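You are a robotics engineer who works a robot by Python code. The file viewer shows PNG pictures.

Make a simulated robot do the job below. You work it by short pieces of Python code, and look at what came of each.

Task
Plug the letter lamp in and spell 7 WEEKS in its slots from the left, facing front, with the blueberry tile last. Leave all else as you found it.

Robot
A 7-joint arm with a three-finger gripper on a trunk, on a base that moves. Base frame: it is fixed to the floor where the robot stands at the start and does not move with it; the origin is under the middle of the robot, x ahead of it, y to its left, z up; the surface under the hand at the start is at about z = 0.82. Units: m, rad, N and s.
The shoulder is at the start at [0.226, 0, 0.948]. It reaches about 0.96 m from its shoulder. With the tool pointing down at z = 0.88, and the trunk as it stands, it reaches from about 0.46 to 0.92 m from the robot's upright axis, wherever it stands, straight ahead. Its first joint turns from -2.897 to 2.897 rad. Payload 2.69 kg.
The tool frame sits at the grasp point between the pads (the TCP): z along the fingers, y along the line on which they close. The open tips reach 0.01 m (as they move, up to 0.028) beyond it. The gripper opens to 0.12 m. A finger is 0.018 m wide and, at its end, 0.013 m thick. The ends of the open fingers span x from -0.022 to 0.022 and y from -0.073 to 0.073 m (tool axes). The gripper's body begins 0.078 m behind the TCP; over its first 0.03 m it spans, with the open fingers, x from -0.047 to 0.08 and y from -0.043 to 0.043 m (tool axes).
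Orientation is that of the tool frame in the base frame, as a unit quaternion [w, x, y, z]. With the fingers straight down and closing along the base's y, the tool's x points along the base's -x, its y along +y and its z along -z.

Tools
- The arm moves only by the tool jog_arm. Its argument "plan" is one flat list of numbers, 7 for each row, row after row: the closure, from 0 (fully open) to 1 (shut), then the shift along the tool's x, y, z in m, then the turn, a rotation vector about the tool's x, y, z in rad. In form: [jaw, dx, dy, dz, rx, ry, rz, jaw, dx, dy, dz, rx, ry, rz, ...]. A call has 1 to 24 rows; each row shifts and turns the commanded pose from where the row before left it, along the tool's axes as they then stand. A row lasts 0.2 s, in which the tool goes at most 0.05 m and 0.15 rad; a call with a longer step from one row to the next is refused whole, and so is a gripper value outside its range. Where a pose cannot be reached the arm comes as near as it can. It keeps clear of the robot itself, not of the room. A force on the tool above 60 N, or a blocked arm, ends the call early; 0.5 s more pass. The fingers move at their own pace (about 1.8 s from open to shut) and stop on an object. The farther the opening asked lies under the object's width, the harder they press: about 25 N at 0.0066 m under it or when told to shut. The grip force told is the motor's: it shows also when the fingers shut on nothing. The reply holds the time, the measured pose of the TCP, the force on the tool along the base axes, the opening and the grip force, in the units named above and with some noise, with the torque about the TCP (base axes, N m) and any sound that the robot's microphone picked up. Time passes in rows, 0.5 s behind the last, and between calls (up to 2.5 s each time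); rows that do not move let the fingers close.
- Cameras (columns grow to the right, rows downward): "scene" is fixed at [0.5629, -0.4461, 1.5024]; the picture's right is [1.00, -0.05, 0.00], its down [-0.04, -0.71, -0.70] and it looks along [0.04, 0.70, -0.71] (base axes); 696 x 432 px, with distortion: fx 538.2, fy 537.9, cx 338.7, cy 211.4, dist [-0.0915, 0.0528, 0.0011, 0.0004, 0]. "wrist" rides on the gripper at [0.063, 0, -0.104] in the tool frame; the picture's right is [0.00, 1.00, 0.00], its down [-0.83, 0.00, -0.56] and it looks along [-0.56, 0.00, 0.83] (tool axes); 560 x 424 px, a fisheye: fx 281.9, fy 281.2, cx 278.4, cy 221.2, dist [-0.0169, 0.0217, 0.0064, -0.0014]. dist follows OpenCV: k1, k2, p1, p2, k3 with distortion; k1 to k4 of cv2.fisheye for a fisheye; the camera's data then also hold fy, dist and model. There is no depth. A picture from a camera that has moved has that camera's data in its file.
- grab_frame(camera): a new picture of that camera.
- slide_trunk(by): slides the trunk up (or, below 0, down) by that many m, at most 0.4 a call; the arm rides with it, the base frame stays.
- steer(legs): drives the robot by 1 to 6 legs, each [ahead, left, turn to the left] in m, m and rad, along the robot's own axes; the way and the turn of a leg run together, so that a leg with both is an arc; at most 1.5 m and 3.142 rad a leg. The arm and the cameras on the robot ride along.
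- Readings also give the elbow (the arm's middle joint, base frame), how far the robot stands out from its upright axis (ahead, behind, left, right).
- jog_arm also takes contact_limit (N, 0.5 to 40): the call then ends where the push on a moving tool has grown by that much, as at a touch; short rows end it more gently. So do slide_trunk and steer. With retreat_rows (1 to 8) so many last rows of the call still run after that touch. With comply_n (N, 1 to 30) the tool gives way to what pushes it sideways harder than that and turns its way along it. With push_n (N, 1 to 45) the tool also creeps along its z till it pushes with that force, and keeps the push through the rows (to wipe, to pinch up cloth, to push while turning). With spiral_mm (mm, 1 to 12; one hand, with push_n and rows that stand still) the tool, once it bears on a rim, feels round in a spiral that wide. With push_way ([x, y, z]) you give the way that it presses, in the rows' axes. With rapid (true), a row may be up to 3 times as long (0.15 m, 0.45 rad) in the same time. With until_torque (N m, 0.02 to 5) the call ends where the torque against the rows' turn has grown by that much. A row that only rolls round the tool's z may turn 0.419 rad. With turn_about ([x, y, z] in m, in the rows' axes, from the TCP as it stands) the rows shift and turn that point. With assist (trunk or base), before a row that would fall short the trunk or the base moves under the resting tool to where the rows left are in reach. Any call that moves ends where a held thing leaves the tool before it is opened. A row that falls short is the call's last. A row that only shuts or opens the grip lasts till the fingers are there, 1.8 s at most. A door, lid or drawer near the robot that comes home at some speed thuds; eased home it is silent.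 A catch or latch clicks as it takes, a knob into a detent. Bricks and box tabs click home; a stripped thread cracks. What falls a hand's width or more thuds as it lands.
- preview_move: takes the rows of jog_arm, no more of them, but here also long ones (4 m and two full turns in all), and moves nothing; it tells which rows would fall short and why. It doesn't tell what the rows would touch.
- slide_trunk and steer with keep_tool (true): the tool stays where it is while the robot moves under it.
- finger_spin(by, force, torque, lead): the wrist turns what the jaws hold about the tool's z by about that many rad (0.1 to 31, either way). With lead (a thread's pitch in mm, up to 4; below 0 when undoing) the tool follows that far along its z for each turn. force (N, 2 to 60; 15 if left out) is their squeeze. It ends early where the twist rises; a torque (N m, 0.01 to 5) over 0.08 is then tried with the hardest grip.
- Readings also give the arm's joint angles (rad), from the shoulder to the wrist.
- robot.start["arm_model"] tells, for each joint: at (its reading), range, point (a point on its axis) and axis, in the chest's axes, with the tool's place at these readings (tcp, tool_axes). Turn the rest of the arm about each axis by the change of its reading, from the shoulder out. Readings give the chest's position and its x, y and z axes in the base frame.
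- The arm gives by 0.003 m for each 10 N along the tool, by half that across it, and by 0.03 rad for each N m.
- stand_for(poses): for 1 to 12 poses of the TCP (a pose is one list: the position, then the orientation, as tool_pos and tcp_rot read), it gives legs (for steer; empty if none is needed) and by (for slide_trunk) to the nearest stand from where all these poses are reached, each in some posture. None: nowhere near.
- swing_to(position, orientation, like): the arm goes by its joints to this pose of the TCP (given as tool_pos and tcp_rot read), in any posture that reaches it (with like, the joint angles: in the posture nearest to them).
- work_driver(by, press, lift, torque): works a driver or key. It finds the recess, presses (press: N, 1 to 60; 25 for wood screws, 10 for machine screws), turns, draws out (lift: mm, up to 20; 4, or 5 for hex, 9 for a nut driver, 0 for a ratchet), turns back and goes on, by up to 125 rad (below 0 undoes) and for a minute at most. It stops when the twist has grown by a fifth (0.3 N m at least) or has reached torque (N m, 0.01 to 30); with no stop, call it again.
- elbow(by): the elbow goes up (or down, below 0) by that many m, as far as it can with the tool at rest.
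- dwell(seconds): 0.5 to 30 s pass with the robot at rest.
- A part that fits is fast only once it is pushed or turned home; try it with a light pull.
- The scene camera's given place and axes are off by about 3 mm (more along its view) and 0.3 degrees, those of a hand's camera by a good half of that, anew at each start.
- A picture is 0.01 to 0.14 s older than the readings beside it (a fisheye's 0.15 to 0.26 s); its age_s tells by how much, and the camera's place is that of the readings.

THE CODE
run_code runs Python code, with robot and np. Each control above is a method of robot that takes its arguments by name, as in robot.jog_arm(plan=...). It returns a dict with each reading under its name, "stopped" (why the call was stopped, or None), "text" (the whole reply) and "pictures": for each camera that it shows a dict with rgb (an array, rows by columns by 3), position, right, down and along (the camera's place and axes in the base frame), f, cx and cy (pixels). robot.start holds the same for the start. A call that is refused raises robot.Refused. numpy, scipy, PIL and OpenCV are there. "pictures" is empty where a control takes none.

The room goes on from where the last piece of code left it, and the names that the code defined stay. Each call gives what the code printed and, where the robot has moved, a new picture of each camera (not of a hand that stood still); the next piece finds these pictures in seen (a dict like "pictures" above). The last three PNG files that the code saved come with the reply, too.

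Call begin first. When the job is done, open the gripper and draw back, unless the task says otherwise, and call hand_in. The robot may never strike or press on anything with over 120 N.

Request:
begin()

```text
The code runs in /workdir/runs/start0.
time: 0.0
tool_pos: [0.488, -0.0921, 1.0597]
tcp_rot: [0.0, 0.0, 1.0, 0.0]
wrist_force: [0.2, 0.4, 0.1]
ft_torque: [0.04, -0.01, 0.02]
grip_width: 0.1199
grasp_force: 0.1
joint angles: [-0.845, 1.99, 0.756, 2.014, 0.764, 2.011, 1.6]
elbow: [0.4529, 0.2188, 1.117]
trunk travel left (down, up): [-0.525, 0.088]
robot x, y, heading: [-0.0016, -0.0018, -0.002]
stands out: [0.545, 0.306, 0.306, 0.306]
chest position: [0.1255, -0.0002, 0.9481]
chest axes: [[1.0, 0.0, 0.0], [0.0, 1.0, 0.0], [0.0, 0.0, 1.0]]
at 0 s; pictures: scene, wrist
```

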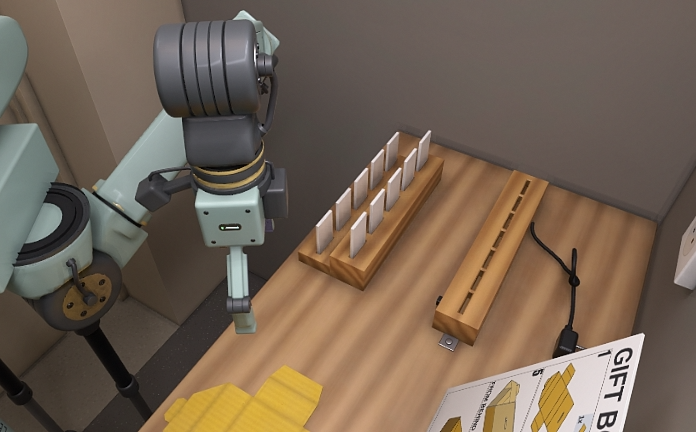

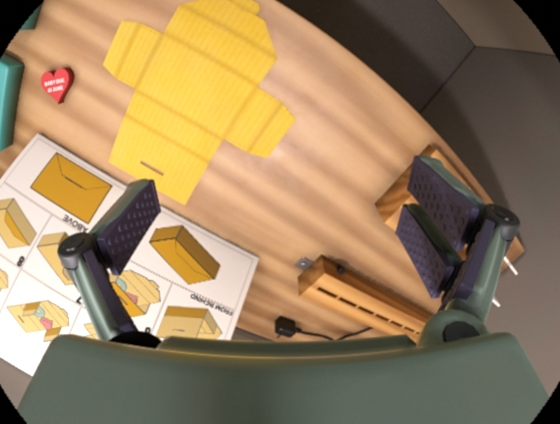

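```python
import numpy as np, cv2
from PIL import Image
s=robot.start
for k,v in s.items():
    if k!='pictures': print(k,':',v)
for c,p in s['pictures'].items():
    print(c,{k:v for k,v in p.items() if k!='rgb'})
im=s['pictures']['scene']['rgb']
Image.fromarray(im).resize((1392,864),Image.LANCZOS).save('a.png')
Image.fromarray(s['pictures']['wrist']['rgb']).resize((1120,848),Image.LANCZOS).save('b.png')
```

```text
stopped : None
text : time: 0.0
tool_pos: [0.488, -0.0921, 1.0597]
tcp_rot: [0.0, 0.0, 1.0, 0.0]
wrist_force: [0.2, 0.4, 0.1]
ft_torque: [0.04, -0.01, 0.02]
grip_width: 0.1199
grasp_force: 0.1
joint angles: [-0.845, 1.99, 0.756, 2.014, 0.764, 2.011, 1.6]
elbow: [0.4529, 0.2188, 1.117]
trunk travel left (down, up): [-0.525, 0.088]
robot x, y, heading: [-0.0016, -0.0018, -0.002]
stands out: [0.545, 0.306, 0.306, 0.306]
chest position: [0.1255, -0.0002, 0.9481]
chest axes: [[1.0, 0.0, 0.0], [0.0, 1.0, 0.0], [0.0, 0.0, 1.0]]
time : 0.0
tool_pos : [0.488, -0.0921, 1.0597]
tcp_rot : [0.0, 0.0, 1.0, 0.0]
wrist_force : [0.2, 0.4, 0.1]
ft_torque : [0.04, -0.01, 0.02]
grip_width : 0.1199
grasp_force : 0.1
joint angles : [-0.845, 1.99, 0.756, 2.014, 0.764, 2.011, 1.6]
elbow : [0.4529, 0.2188, 1.117]
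trunk travel left (down, up) : [-0.525, 0.088]
robot x, y, heading : [-0.0016, -0.0018, -0.002]
stands out : [0.545, 0.306, 0.306, 0.306]
chest position : [0.1255, -0.0002, 0.9481]
chest axes : [[1.0, 0.0, 0.0], [0.0, 1.0, 0.0], [0.0, 0.0, 1.0]]
arm_model : {'at': [-0.84544, 1.99002, 0.7559, 2.01463, 0.76515, 2.00992, 1.60012], 'range': [[-2.86234, 2.86234], [-1.15192, 2.16421], [-2.56563, 2.56563], [0.03491, 2.56563], [-2.86234, 2.86234], [-2.00713, 2.00713], [-3.00197, 3.00197]], 'point': [[0.1, 0.0, 0.1], [0.1, 0.0, 0.0], [0.1655, 0.0738, 0.044], [0.3293, 0.2222, 0.17], [0.3564, 0.1295, 0.242], [0.3627, -0.092, 0.3462], [0.3628, -0.092, 0.2762]], 'axis': [[0.0, 0.0, -1.0], [0.7482, -0.6635, 0.0], [0.606, 0.6834, 0.4071], [0.7297, -0.2739, -0.6265], [0.0258, -0.9046, 0.4255], [0.9996, 0.0287, 0.0004], [0.0004, -0.0003, -1.0]], 'slides': [False, False, False, False, False, False, False], 'tcp': [0.3628, -0.0921, 0.1108], 'tool_axes': [[-1.0, 0.0006, -0.0004], [0.0006, 1.0, -0.0003], [0.0004, -0.0003, -1.0]]}
scene {'position': array([ 0.5629, -0.4461,  1.5024]), 'right': array([ 0.9986, -0.0536,  0.    ]), 'down': array([-0.0382, -0.7128, -0.7003]), 'along': array([ 0.0375,  0.6993, -0.7138]), 'f': 538.2, 'cx': 338.7, 'cy': 211.4, 'fy': 537.9, 'dist': array([-0.0915,  0.0528,  0.0011,  0.0004,  0.    ]), 'model': 'radial', 'age_s': 0.116}
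wrist {'position': array([ 0.4255, -0.0919,  1.1629]), 'right': array([-0.0048,  1.    ,  0.0012]), 'down': array([0.8316, 0.0033, 0.5554]), 'along': array([ 0.5554,  0.0037, -0.8316]), 'f': 281.9, 'cx': 278.4, 'cy': 221.2, 'fy': 281.2, 'dist': array([-0.0169,  0.0217,  0.0064, -0.0014]), 'model': 'fisheye', 'age_s': 0.159}
at 0 s; pictures: a.png, b.png
```

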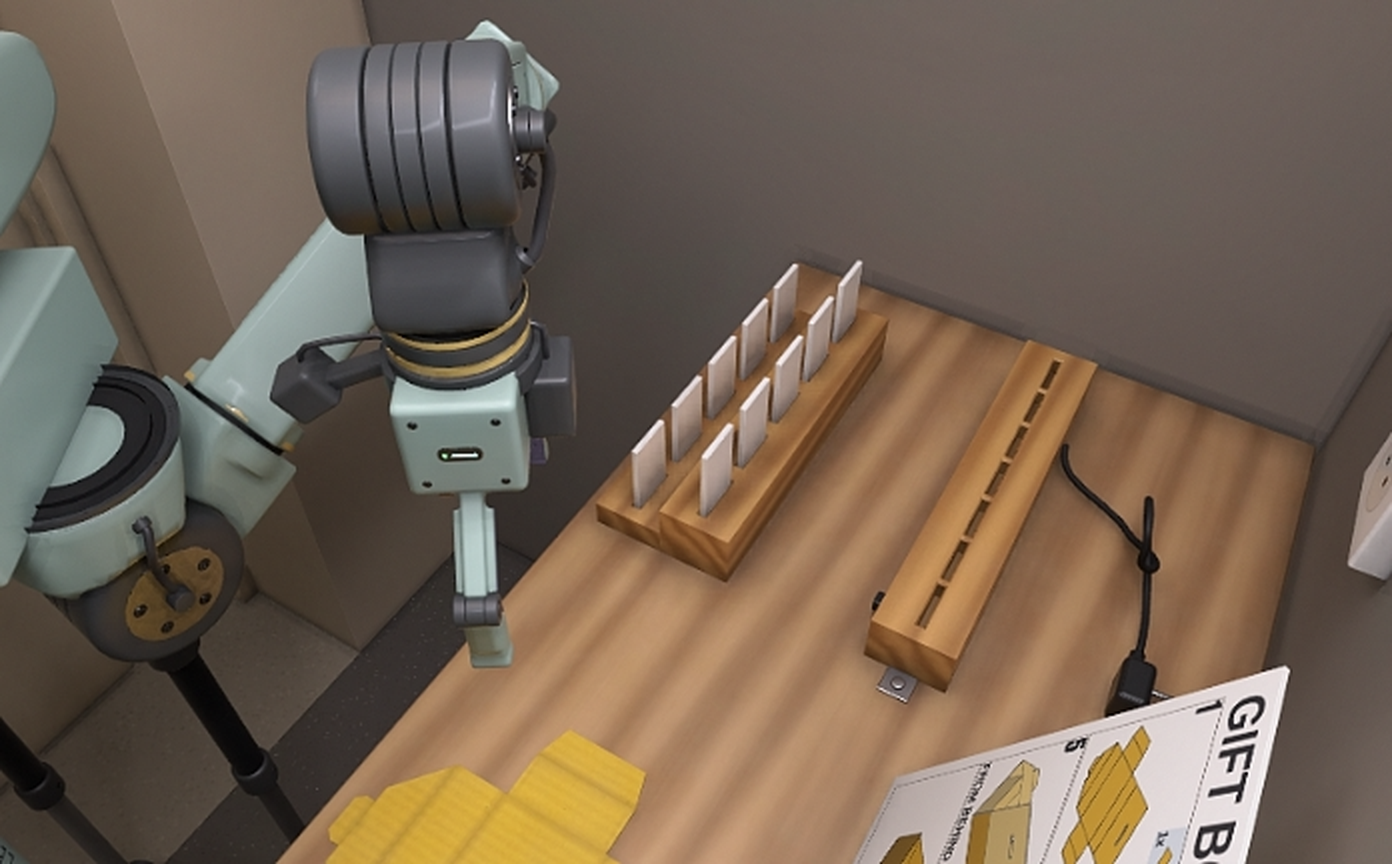

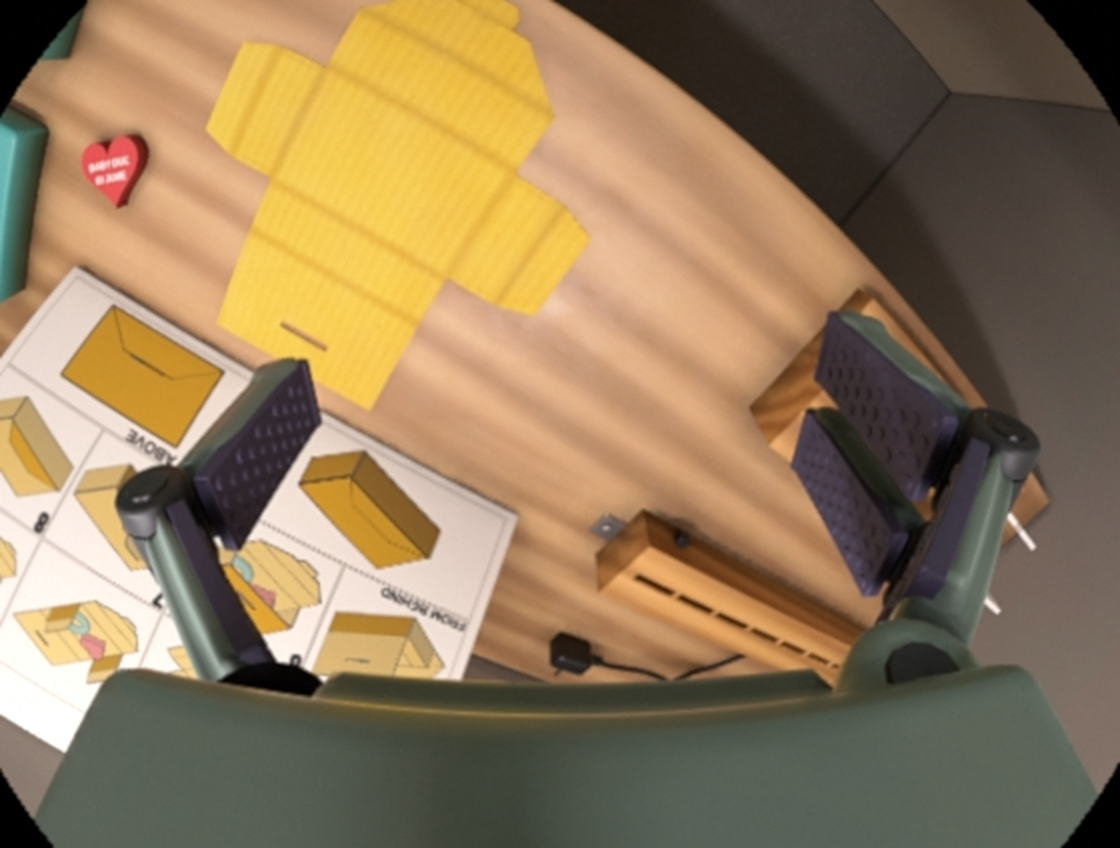

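```python
from scipy.spatial.transform import Rotation as Rot
np.set_printoptions(precision=4,suppress=True,linewidth=150)
def camR(p): return np.stack([p['right'],p['down'],p['along']],1)
def K(p): return np.array([[p['f'],0,p['cx']],[0,p['fy'],p['cy']],[0,0,1.]])
def ray(p,uv):
    uv=np.array(uv,float).reshape(-1,1,2)
    if p['model']=='fisheye':
        x=(uv[:,0,0]-p['cx'])/p['f']; y=(uv[:,0,1]-p['cy'])/p['fy']
        td=np.hypot(x,y); th=td.copy(); k=p['dist']
        for _ in range(20):
            th=td/(1+k[0]*th**2+k[1]*th**4+k[2]*th**6+k[3]*th**8)
        sc=np.sin(th)/np.maximum(td,1e-9)
        d=np.stack([x*sc,y*sc,np.cos(th)],1)
    else:
        n=cv2.undistortPoints(uv,K(p),np.array(p['dist']))[:,0]
        d=np.c_[n,np.ones(len(n))]; d/=np.linalg.norm(d,axis=1)[:,None]
    return d@camR(p).T
def proj(p,X):
    X=np.array(X,float).reshape(-1,3)
    c=(X-p['position'])@camR(p)
    if p['model']=='fisheye':
        r=np.hypot(c[:,0],c[:,1]); th=np.arctan2(r,c[:,2]); k=p['dist']
        td=th*(1+k[0]*th**2+k[1]*th**4+k[2]*th**6+k[3]*th**8)
        s=td/np.maximum(r,1e-12)
        return np.stack([c[:,0]*s*p['f']+p['cx'],c[:,1]*s*p['fy']+p['cy']],1)
    return cv2.projectPoints(c,np.zeros(3),np.zeros(3),K(p),np.array(p['dist']))[0][:,0]
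def onz(p,uv,z):
    d=ray(p,uv); t=(z-p['position'][2])/d[:,2]
    return p['position']+d*t[:,None]
def onplane(p,uv,p0,n):
    d=ray(p,uv); t=((np.array(p0)-p['position'])@n)/(d@n)
    return p['position']+d*t[:,None]
def tri(obs):
    A=np.zeros((3,3));b=np.zeros(3)
    for p,uv in obs:
        d=ray(p,uv)[0]; M=np.eye(3)-np.outer(d,d); A+=M; b+=M@p['position']
    X=np.linalg.solve(A,b)
    return X,[np.round(proj(p,X)[0]-np.array(uv),1) for p,uv in obs]
S0=s['pictures']['scene']; W0=s['pictures']['wrist']
h=lambda *a: np.array(a)/2-0.25
print('table corners',onz(S0,[h(800,262),h(1312,443),h(280,862),h(1270,660)],0.82))
print('lamp base corners',onz(S0,[h(866,655),h(947,691)],0.82))
print('rack corners',onz(S0,[h(598,521),h(726,581)],0.82))
print('screw',tri([(S0,h(897,684)),(W0,h(607,527))]))
print('rack corner',tri([(S0,h(726,581)),(W0,h(750,408))]))
print('lamp top corner',tri([(S0,h(957,657)),(W0,h(600,590))]), tri([(S0,h(868,622)),(W0,h(652,545))]))
print('card corner',tri([(S0,h(897,776)),(W0,h(517,515))]))
print('plug',tri([(S0,h(1132,690)),(W0,h(570,654))]))
```

```text
table corners [[ 0.7389  0.4517  0.82  ]
 [ 1.1644  0.1679  0.82  ]
 [ 0.3211 -0.1596  0.82  ]
 [ 1.0268 -0.0481  0.82  ]]
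lamp base corners [[ 0.7244 -0.0239  0.82  ]
 [ 0.7777 -0.0575  0.82  ]]
rack corners [[0.5276 0.1143 0.82  ]
 [0.6269 0.0488 0.82  ]]
screw (array([ 0.7432, -0.0477,  0.8152]), [array([-0.3,  0.7]), array([0.4, 0.5])])
rack corner (array([0.6274, 0.0537, 0.813 ]), [array([-0.1,  0.1]), array([0.1, 0.1])])
lamp top corner (array([ 0.7784, -0.0534,  0.8554]), [array([-0.5,  1.3]), array([0.8, 0.8])]) (array([ 0.7221, -0.0189,  0.8573]), [array([ 0.2, -0.6]), array([-0.4, -0.4])])
card corner (array([ 0.7279, -0.1214,  0.8188]), [array([-0.8,  1.3]), array([0.8, 1. ])])
plug (array([ 0.9052, -0.0749,  0.8325]), [array([-0.5,  1.4]), array([0.7, 0.7])])
at 0 s; pictures: none, as the robot has not moved
```

```python
TH=np.radians(-33.0)
U=np.array([np.cos(TH),np.sin(TH),0]); V=np.array([-np.sin(TH),np.cos(TH),0]); Z=np.array([0,0,1.])
T=np.stack([U,V,Z],1)
def w(u,v,z): return T@np.array([u,v,z])
def t(X): return np.array(X)@T
def q2R(q): return Rot.from_quat([q[1],q[2],q[3],q[0]]).as_matrix()
def R2q(R):
    q=Rot.from_matrix(R).as_quat(); return [q[3],q[0],q[1],q[2]]
def rv(a,ang): return Rot.from_rotvec(np.array(a,float)*np.radians(ang)).as_matrix()
RD=np.stack([-U,V,-Z],1)   # down, camera on the front side, closing along V
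class St: pass
st=St(); st.r=s; st.jaw=0.0
def upd(r,show=True):
    st.r=r
    if show:
        R=q2R(r['tcp_rot'])
        print('t%.0f'%r['time'],'uvz',t(r['tool_pos']),'F',np.round(t(r['wrist_force']),1),'Tq',np.round(t(r['ft_torque']),2),'w',r['grip_width'],'gf',r['grasp_force'],'elb',np.round(t(r['elbow']),2),'stop',r['stopped'])
        ex=[l for l in r['text'].split('\n') if not any(l.startswith(k) for k in ['time','tool_pos','tcp_rot','wrist_force','ft_torque','grip_width','grasp_force','joint angles','elbow','trunk travel','robot x','stands out','chest'])]
        if ex: print('   ',' | '.join(ex))
    return r
def pose(): return np.array(st.r['tool_pos']),q2R(st.r['tcp_rot'])
def rows_to(p0,R0,p1,R1,jaw,step=0.03,astep=0.1):
    rvv=Rot.from_matrix(R0.T@R1).as_rotvec()
    n=max(1,int(np.ceil(max(np.linalg.norm(p1-p0)/step,np.linalg.norm(rvv)/astep)-1e-9)))
    out=[];R=R0.copy();dR=Rot.from_rotvec(rvv/n).as_matrix()
    for i in range(n):
        out.append([jaw,*(R.T@((p1-p0)/n)),*(rvv/n)]); R=R@dR
    return out
def flat(rows): return [float(x) for r in rows for x in r]
def go(p1=None,R1=None,jaw=None,step=0.03,astep=0.1,show=True,**kw):
    p0,R0=pose()
    if jaw is not None: st.jaw=jaw
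    p1=p0 if p1 is None else np.array(p1); R1=R0 if R1 is None else R1
    rows=rows_to(p0,R0,p1,R1,st.jaw,step,astep)
    for i in range(0,len(rows),24):
        r=robot.jog_arm(plan=flat(rows[i:i+24]),**kw); upd(r,show and (i+24>=len(rows) or r['stopped'] is not None))
        if r['stopped']: break
    return r
def prev(wps):
    p0,R0=pose(); rows=[]
    for p1,R1 in wps:
        rows+=rows_to(p0,R0,np.array(p1),R1,st.jaw,0.1,0.3); p0,R0=np.array(p1),R1
    r=robot.preview_move(plan=flat(rows[:24])); print(len(rows),r['text'])
    return r
def grab(c='wrist'):
    r=robot.grab_frame(camera=c); return r['pictures'][c]
def save(p,name,box=None,k=2,rot=False):
    im=Image.fromarray(p['rgb'])
    if box: im=im.crop(box)
    im=im.resize((im.width*k,im.height*k),Image.BICUBIC)
    if rot: im=im.rotate(180)
    im.save(name)
print(t(s['tool_pos']))
prev([(w(0.42,0.42,1.10),RD)])
r=go(w(0.42,0.42,1.10),RD)
print(r['text'])
```

```text
[0.4594 0.1885 1.0597]
3 would fall short: row 2, 3 (row 2: the arm would meet the robot's body; short by 0.018 m and 0.035 rad; another posture of the arm reaches the last pose; with assist the robot looks for a place from which the rows are in reach)
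t2 uvz [0.438  0.3276 1.0821] F [-0.5  0.3  0.1] Tq [ 0.05 -0.   -0.02] w 0.1199 gf 0.0 elb [0.14 0.42 1.14] stop None
    out of reach, approached as far as the arm can: row 5 (row 5: the arm would meet the robot's body; short by 0.01 m and 0.017 rad) | joints allow a turn about the tool's z of: [0.349, 0.0]
time: 1.5
tool_pos: [0.5458, 0.0362, 1.0821]
tcp_rot: [0.0, 0.17, 0.986, -0.003]
wrist_force: [-0.3, 0.5, 0.1]
ft_torque: [0.04, -0.03, -0.02]
grip_width: 0.1199
grasp_force: 0.0
joint angles: [-1.255, 2.072, 0.843, 1.845, 0.808, 2.012, 2.517]
elbow: [0.3457, 0.2808, 1.1425]
out of reach, approached as far as the arm can: row 5 (row 5: the arm would meet the robot's body; short by 0.01 m and 0.017 rad)
joints allow a turn about the tool's z of: [0.349, 0.0]
trunk travel left (down, up): [-0.525, 0.088]
robot x, y, heading: [-0.0016, -0.0018, -0.002]
stands out: [0.596, 0.306, 0.353, 0.306]
chest position: [0.1255, -0.0004, 0.9476]
chest axes: [[1.0, -0.0001, 0.0], [0.0001, 1.0, 0.0002], [0.0, -0.0002, 1.0]]
at 2 s; pictures: scene, wrist
```

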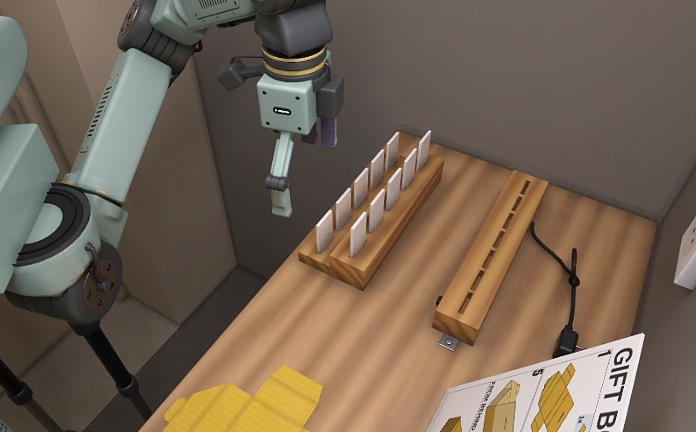

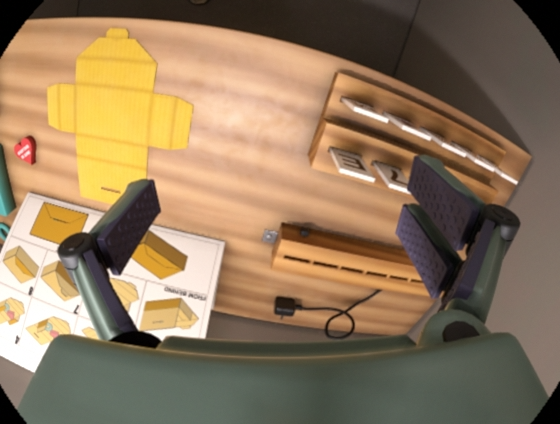

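```python
am=s['arm_model']
Q0=np.array(am['at']); QR=np.array(am['range']); AP=np.array(am['point']); AA=np.array(am['axis']); AA/=np.linalg.norm(AA,axis=1)[:,None]
TC=np.array(am['tcp']); TA=np.array(am['tool_axes']).T
def fk(q):
    R=np.eye(3);p=np.zeros(3);pts=[];axs=[]
    for i in range(7):
        pts.append(R@AP[i]+p);axs.append(R@AA[i])
        Ri=Rot.from_rotvec(AA[i]*(q[i]-Q0[i])).as_matrix()
        p=R@(AP[i]-Ri@AP[i])+p; R=R@Ri
    return R@TC+p,R@TA,np.array(pts),np.array(axs)
def chest(r=None):
    r=r or st.r
    return np.array(r['chest position']),np.array(r['chest axes']).T
cp,cR=chest()
p,R,pts,axs=fk(st.r['joint angles'])
print(cp+cR@p,st.r['tool_pos'],R2q(cR@R),st.r['tcp_rot']); print(cp+pts@cR.T)
print(fk(np.zeros(7)))
for pz in [(0.36,0.55,1.0),(0.41,0.45,0.89),(0.41,0.68,0.89),(0.65,0.66,0.9),(0.65,0.40,0.9),(0.8,0.43,0.84)]:
    r=robot.stand_for(poses=[list(w(*pz))+list(R2q(RD))]); print(pz,r['text'])
```

```text
[0.545  0.0355 1.083 ] [0.5458, 0.0362, 1.0821] [np.float64(0.00032513143385011104), np.float64(0.17022678304246533), np.float64(0.985400229265799), np.float64(-0.0030207263158096515)] [0.0, 0.17, 0.986, -0.003]
[[ 0.2255 -0.0004  1.0476]
 [ 0.2255 -0.0004  0.9476]
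 [ 0.255   0.0896  0.9996]
 [ 0.3451  0.2808  1.1412]
 [ 0.4194  0.2185  1.2128]
 [ 0.5452  0.0369  1.3184]
 [ 0.5452  0.0365  1.2484]]
(array([ 0.0999, -0.0002, -0.9555]), array([[-1.    ,  0.    ,  0.0001],
       [ 0.    ,  1.    , -0.    ],
       [-0.0001, -0.    , -1.    ]]), array([[ 0.1   ,  0.    ,  0.1   ],
       [ 0.1   ,  0.    ,  0.    ],
       [ 0.1   , -0.    , -0.108 ],
       [ 0.1352,  0.    , -0.36  ],
       [ 0.1   , -0.    , -0.4752],
       [ 0.1   , -0.    , -0.7201],
       [ 0.1   , -0.0001, -0.7901]]), array([[ 0.    ,  0.    , -1.    ],
       [-0.0001, -1.    ,  0.    ],
       [ 0.0001,  0.    , -1.    ],
       [-0.0001, -1.    ,  0.    ],
       [-0.    , -0.    , -1.    ],
       [-0.    , -1.    ,  0.    ],
       [ 0.0001, -0.    , -1.    ]]))
(0.36, 0.55, 1.0) legs: []
by: 0.0
(0.41, 0.45, 0.89) legs: []
by: 0.0
(0.41, 0.68, 0.89) legs: [[0.075, 0.0, 0.0]]
by: 0.0
(0.65, 0.66, 0.9) legs: [[0.15, 0.075, 0.0]]
by: 0.0
(0.65, 0.4, 0.9) legs: []
by: 0.0
(0.8, 0.43, 0.84) legs: [[0.15, 0.0, 0.0]]
by: 0.0
at 2 s; pictures: scene, wrist
```

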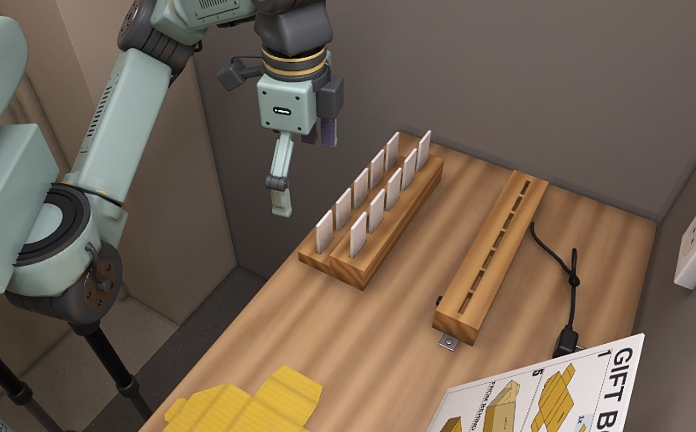

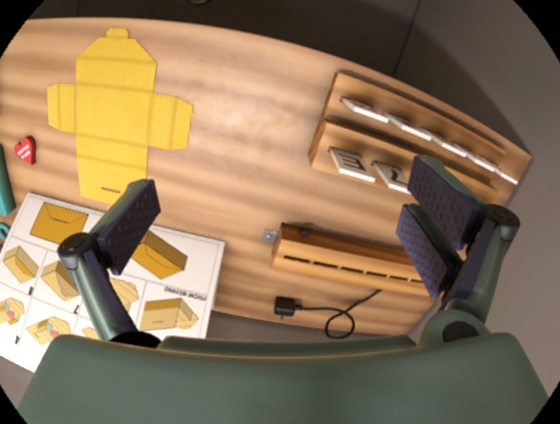

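```python
S1=seen['scene'];W1=seen['wrist']
print('floor',t(onz(S1,[(237,265),(179,323),(125,298),(272,282),(95,410)],0.0)))
print('table',t(onz(S0,[h(800,262),h(1312,443),h(280,862),h(1270,660)],0.815)))
print('table front W',t(onz(W1,[(60,19),(200,27),(330,52),(450,100),(530,155)],0.815)))
r=upd(robot.slide_trunk(by=0.08)); print(r['text'])
save(grab('scene'),'a.png'); save(grab('wrist'),'b.png',rot=True)
```

```text
floor [[-0.2016  0.7957  0.    ]
 [-0.2186  0.5041  0.    ]
 [-0.4475  0.4851  0.    ]
 [-0.0498  0.7965  0.    ]
 [-0.2327  0.1486  0.    ]]
table [[0.3712 0.7875 0.815 ]
 [0.8864 0.7811 0.815 ]
 [0.3536 0.0418 0.815 ]
 [0.8886 0.5232 0.815 ]]
table front W [[ 0.3514 -0.0211  0.815 ]
 [ 0.3574  0.2056  0.815 ]
 [ 0.3544  0.3726  0.815 ]
 [ 0.3534  0.5611  0.815 ]
 [ 0.3655  0.7824  0.815 ]]
t3 uvz [0.4384 0.3275 1.1619] F [ 1.3 -0.7  1.4] Tq [-0.02 -0.01 -0.02] w 0.1199 gf 0.1 elb [0.14 0.42 1.22] stop None
time: 3.0
tool_pos: [0.5461, 0.0359, 1.1619]
tcp_rot: [0.001, 0.169, 0.986, -0.002]
wrist_force: [0.7, -1.3, 1.4]
ft_torque: [-0.02, 0.0, -0.02]
grip_width: 0.1199
grasp_force: 0.1
joint angles: [-1.258, 2.077, 0.846, 1.847, 0.808, 2.007, 2.517]
elbow: [0.3452, 0.2818, 1.2226]
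trunk travel left (down, up): [-0.605, 0.008]
robot x, y, heading: [-0.0016, -0.0018, -0.002]
stands out: [0.597, 0.306, 0.353, 0.306]
chest position: [0.1265, 0.0008, 1.0289]
chest axes: [[1.0, 0.0, -0.0002], [0.0, 1.0, 0.0], [0.0002, 0.0, 1.0]]
at 3 s; pictures: scene, wrist, a.png, b.png
```

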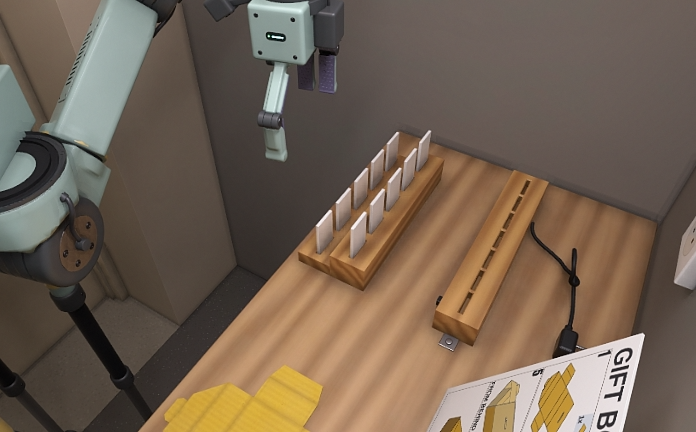

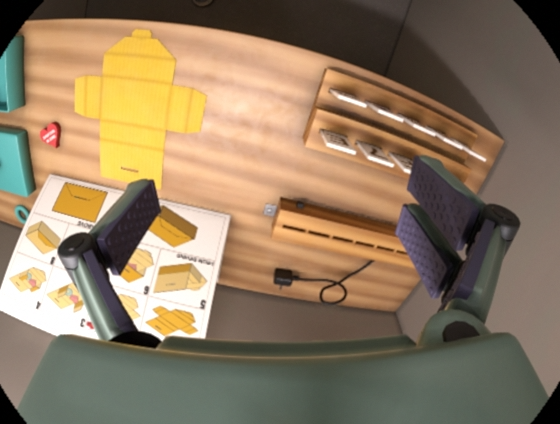

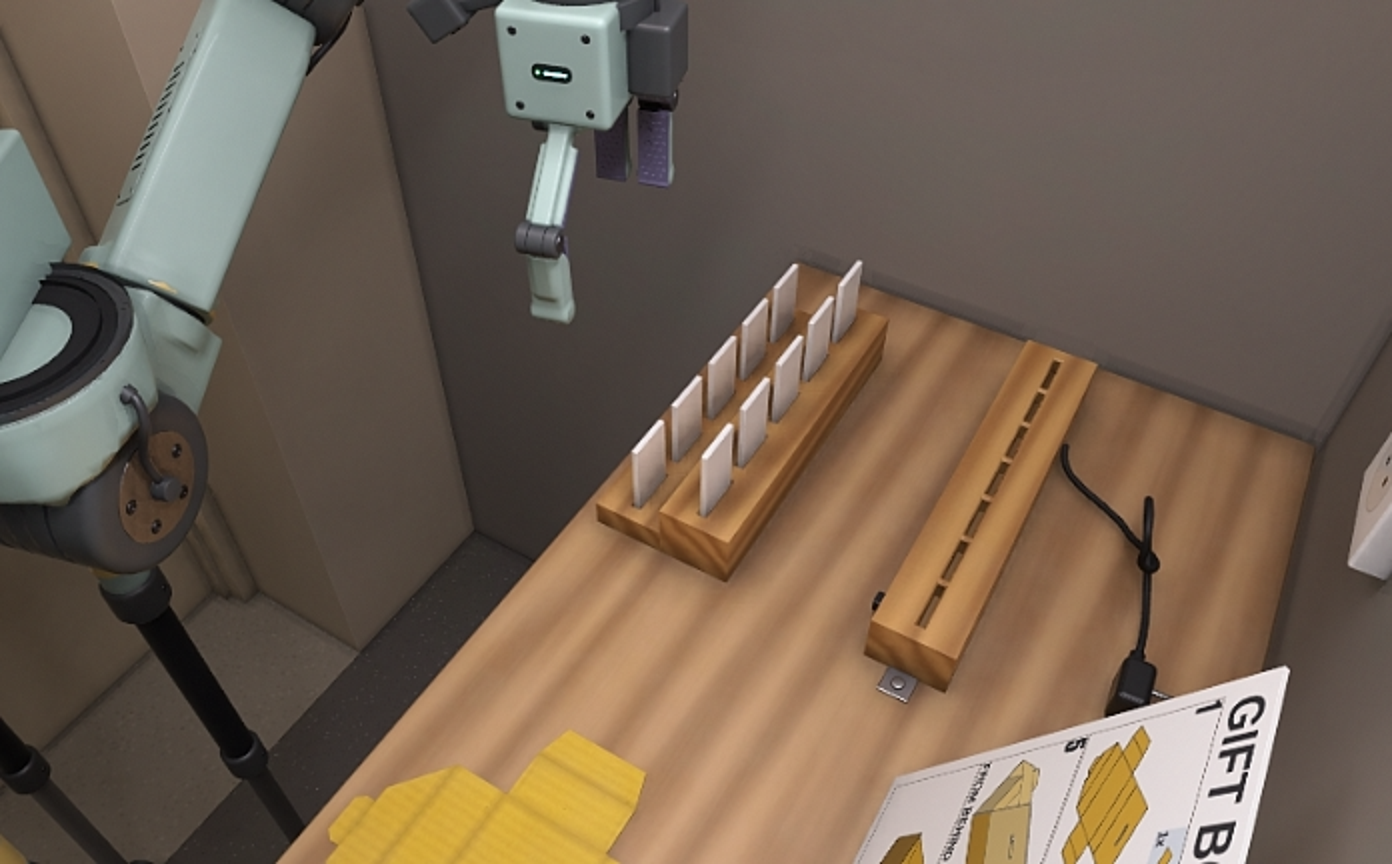

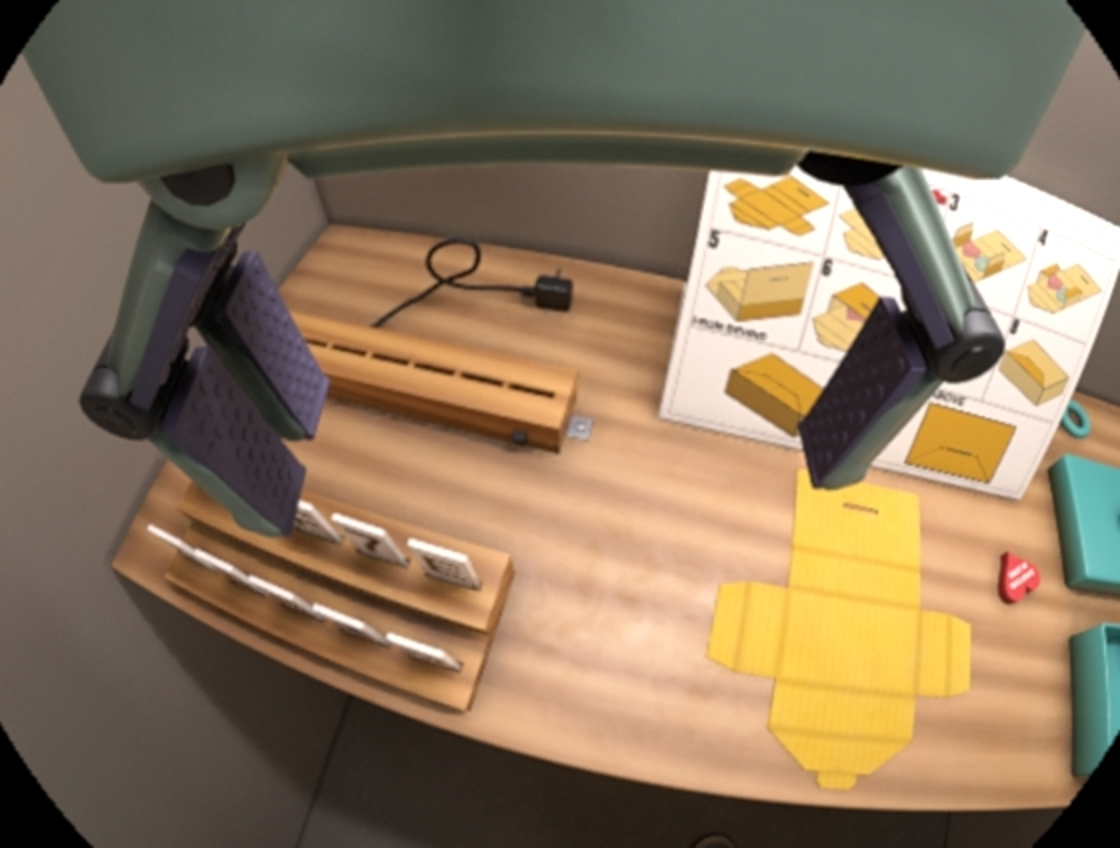

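```python
Rt=rv(V,-15)@RD
print(t(Rt[:,2]))
prev([(w(0.33,0.53,1.03),Rt)])
```

```text
[ 0.2588  0.     -0.9659]
3 would fall short: row 3 (row 3: joint 6, 7 at its end (1 is at the shoulder); short by 0.091 m and 0.105 rad; another posture of the arm reaches the last pose; with assist the robot looks for a place from which the rows are in reach)
at 3 s; pictures: scene, wrist
```

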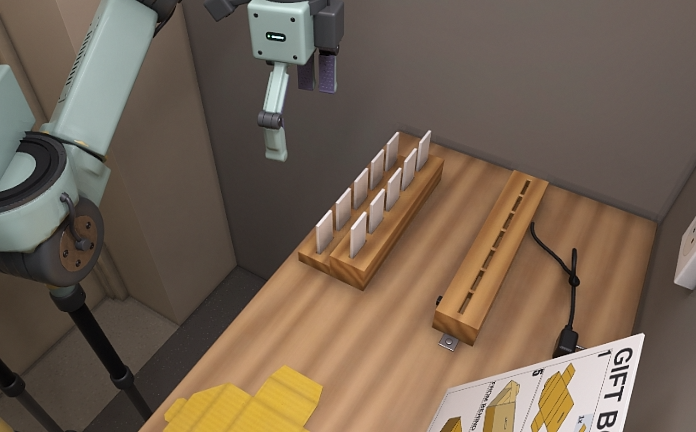

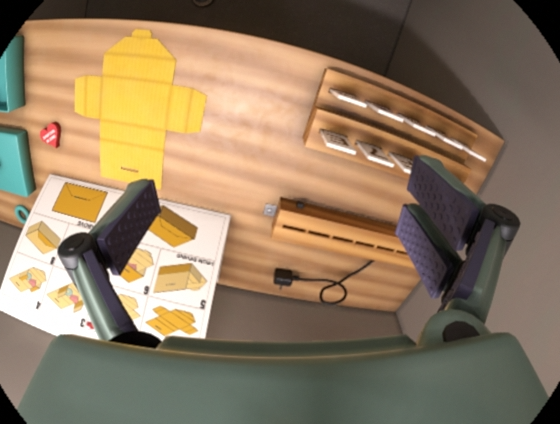

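```python
for yaw,pz in [(30,(0.33,0.48,1.02)),(40,(0.33,0.50,1.0)),(20,(0.33,0.50,1.0))]:
    prev([(w(*pz),rv(Z,yaw)@rv(V,-15)@RD)])
```

```text
3 every row is in reach
3 every row is in reach
3 every row is in reach
at 3 s; pictures: scene, wrist
```

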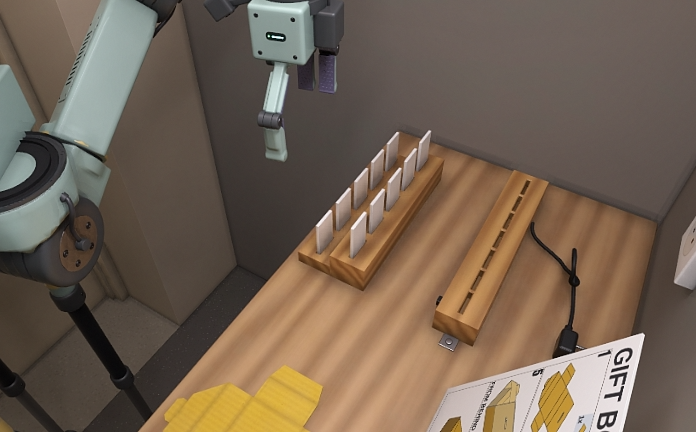

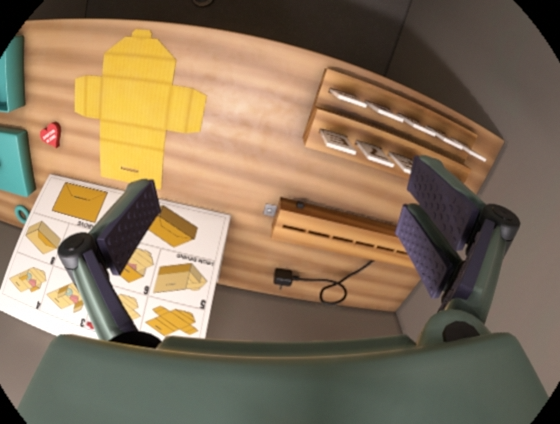

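```python
r=go(w(0.33,0.50,1.0),rv(Z,20)@rv(V,-15)@RD); print(r['joint angles'])
robot.dwell(seconds=0.5)
W2=grab(); save(W2,'b.png',rot=True)
```

```text
t5 uvz [0.3285 0.4985 0.9989] F [-1.1 -0.3  0. ] Tq [-0.01  0.01  0.  ] w 0.1199 gf 0.1 elb [-0.04  0.4   1.06] stop None
    joints allow a turn about the tool's z of: [0.0, -2.443]
[-1.775, 1.613, 1.025, 2.117, 1.278, 1.754, 2.951]
at 6 s; pictures: scene, wrist, b.png
```

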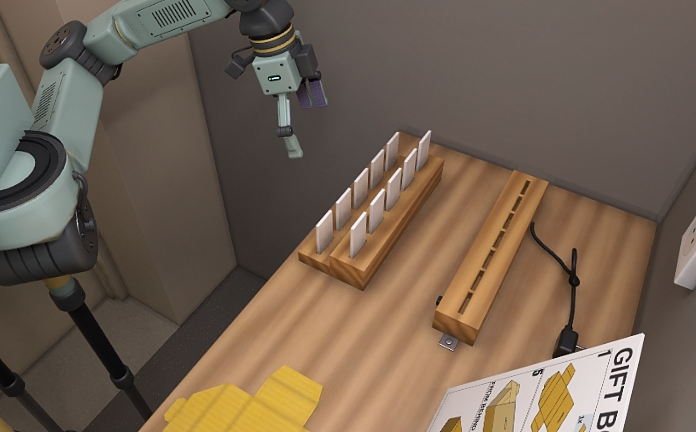

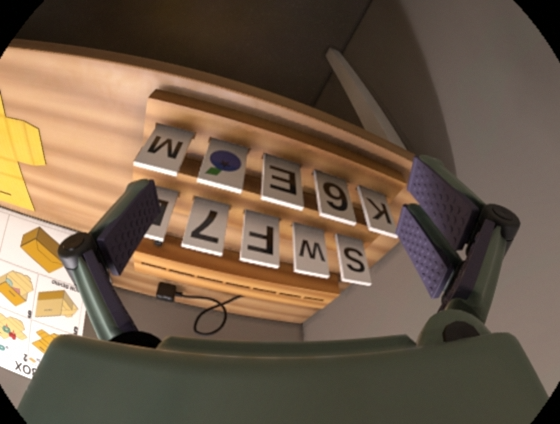

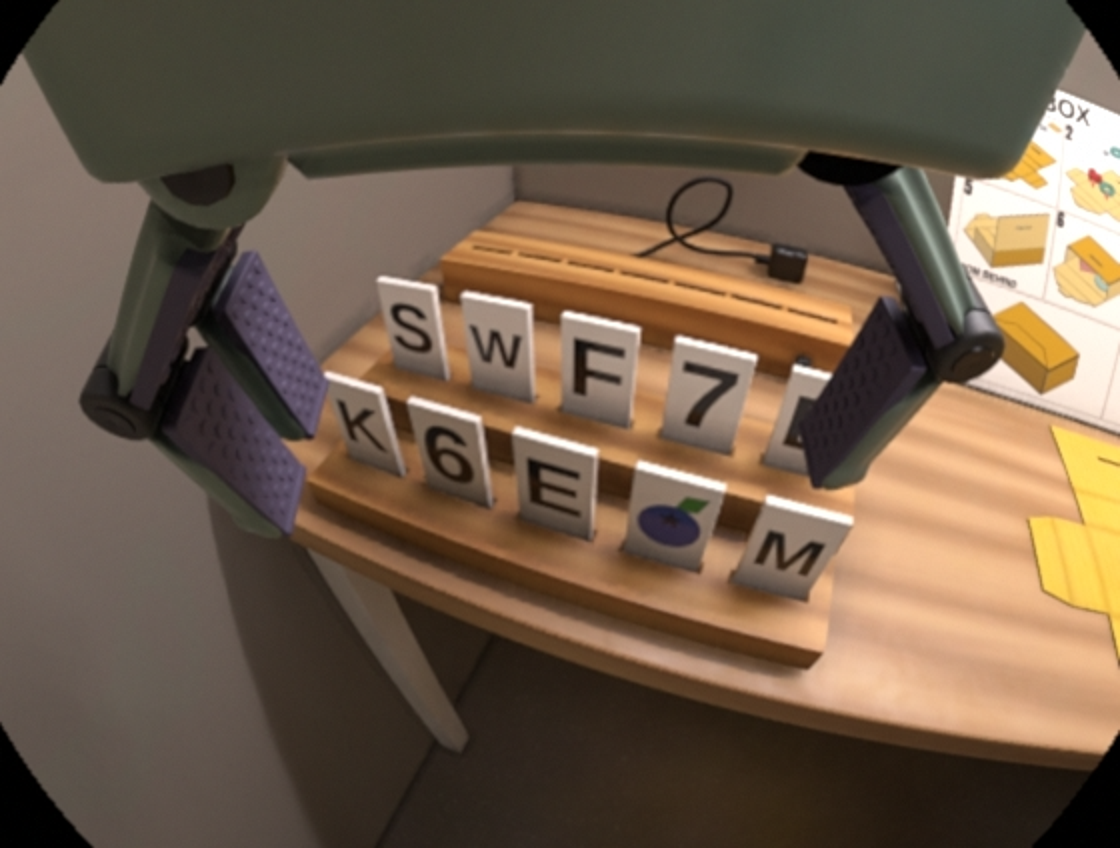

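```python
r=go(w(0.37,0.43,0.99),rv(Z,20)@rv(V,-15)@RD); print(r['joint angles'])
upd(robot.dwell(seconds=0.5))
W3=grab(); save(W3,'b.png',box=(170,80,450,320),k=4); save(W2,'a.png',box=(120,80,420,320),k=4)
```

```text
t7 uvz [0.3688 0.4313 0.9896] F [ 0.4 -0.2  0.3] Tq [ 0.02  0.01 -0.01] w 0.1199 gf 0.1 elb [-0.02  0.41  1.08] stop None
    joints allow a turn about the tool's z of: [0.349, -1.92]
[-1.712, 1.674, 1.002, 2.278, 1.223, 1.682, 2.712]
t7 uvz [0.3686 0.4316 0.9894] F [-0.2 -0.5  0. ] Tq [-0.04  0.01  0.01] w 0.1199 gf 0.1 elb [-0.02  0.41  1.08] stop None
    mean force: [-0.33, 0.07, 0.12]
at 7 s; pictures: scene, wrist, b.png, a.png
```

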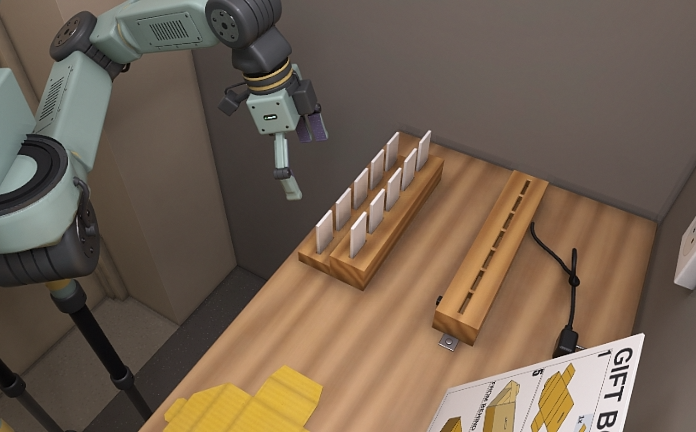

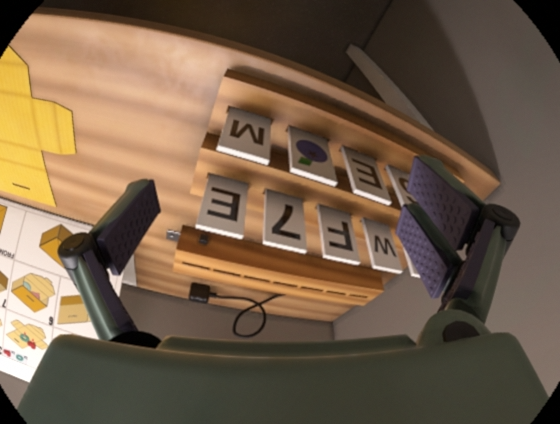

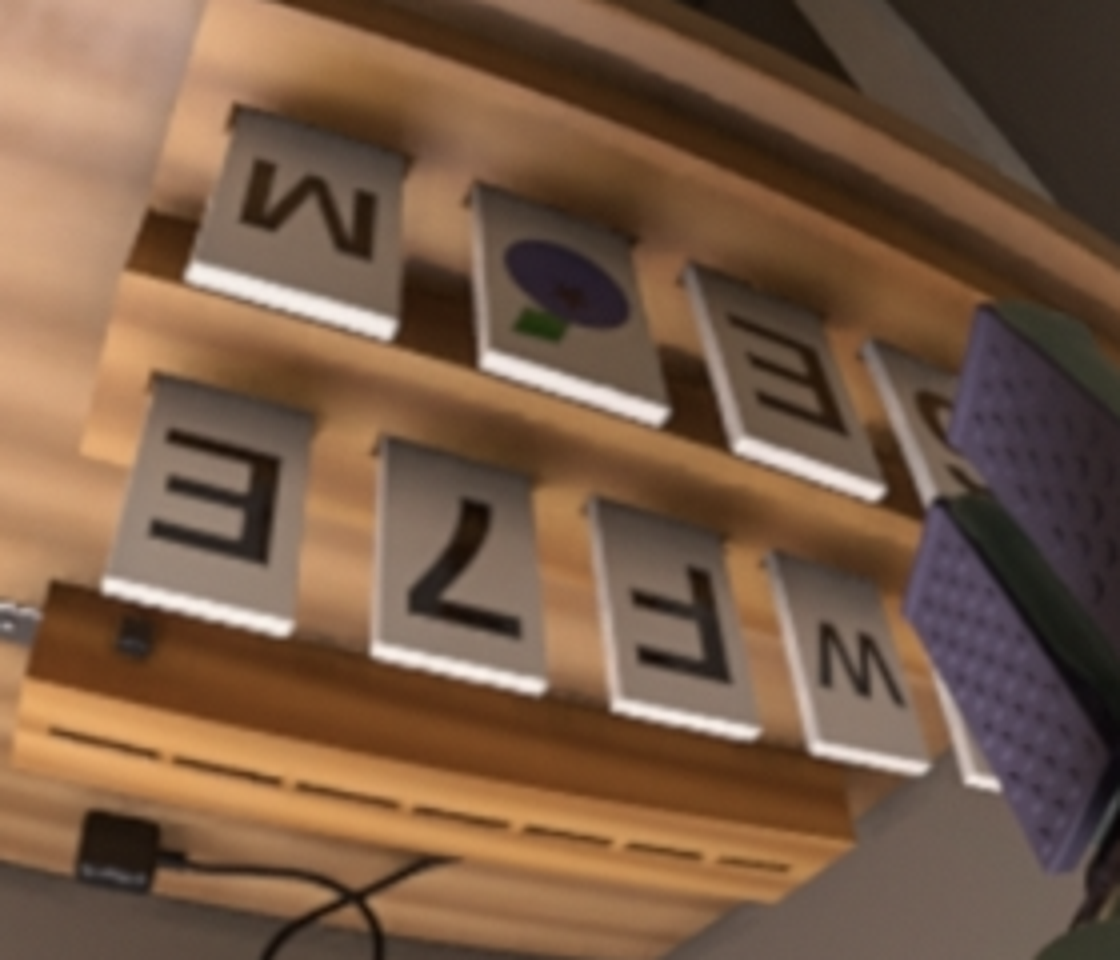

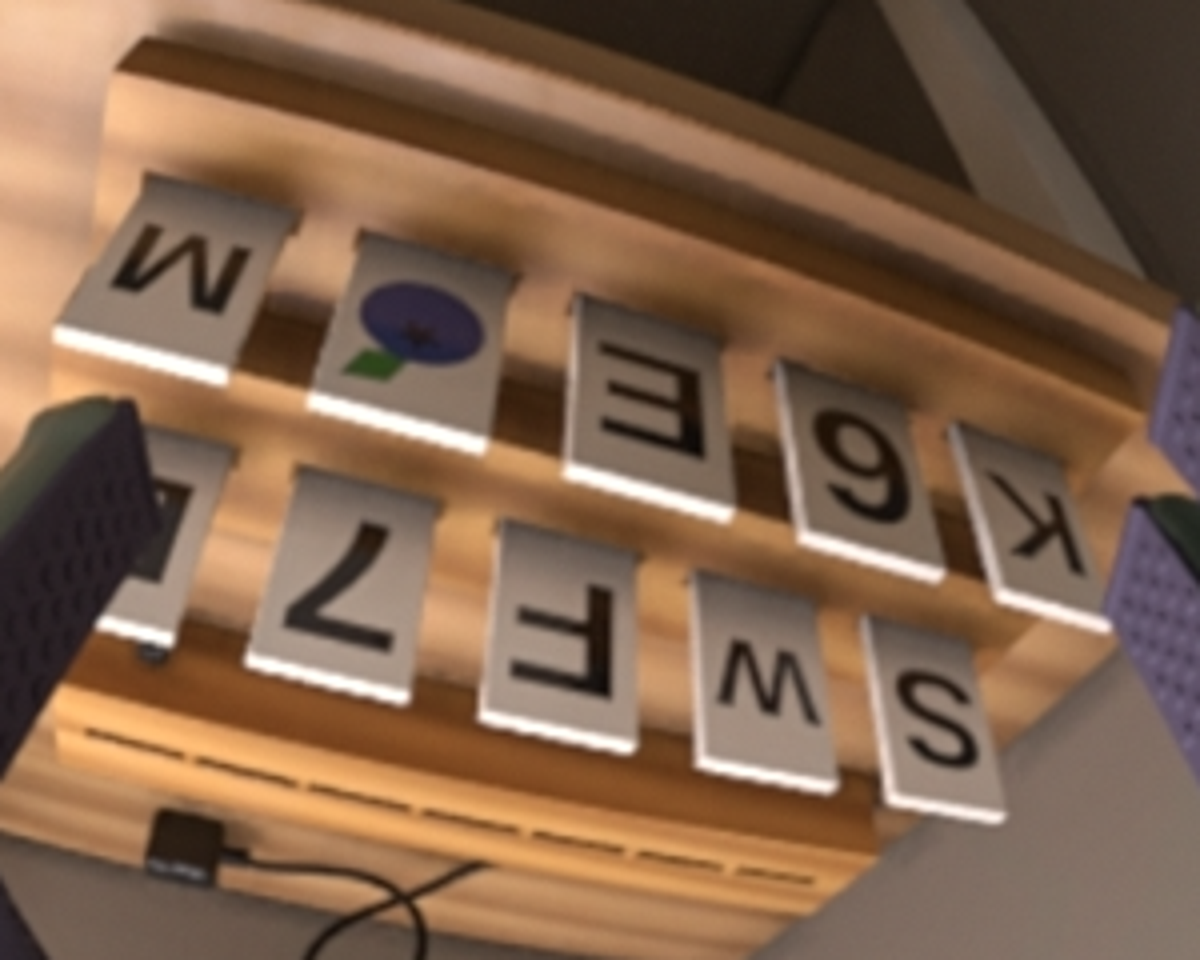

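```python
def grabavg(c='wrist',n=4):
    ps=[grab(c) for _ in range(n)]
    p=dict(ps[-1]); p['rgb']=np.mean([q['rgb'] for q in ps],0).round().astype(np.uint8)
    for k in ['position','right','down','along']: p[k]=np.mean([q[k] for q in ps],0)
    return p
S2=grabavg('scene')
save(S2,'a.png',box=(290,120,460,300),k=6); save(S2,'b.png',box=(420,160,600,365),k=5); save(S2,'c.png',box=(600,170,696,320),k=6)
```

```text
at 7 s; pictures: a.png, b.png, c.png
```

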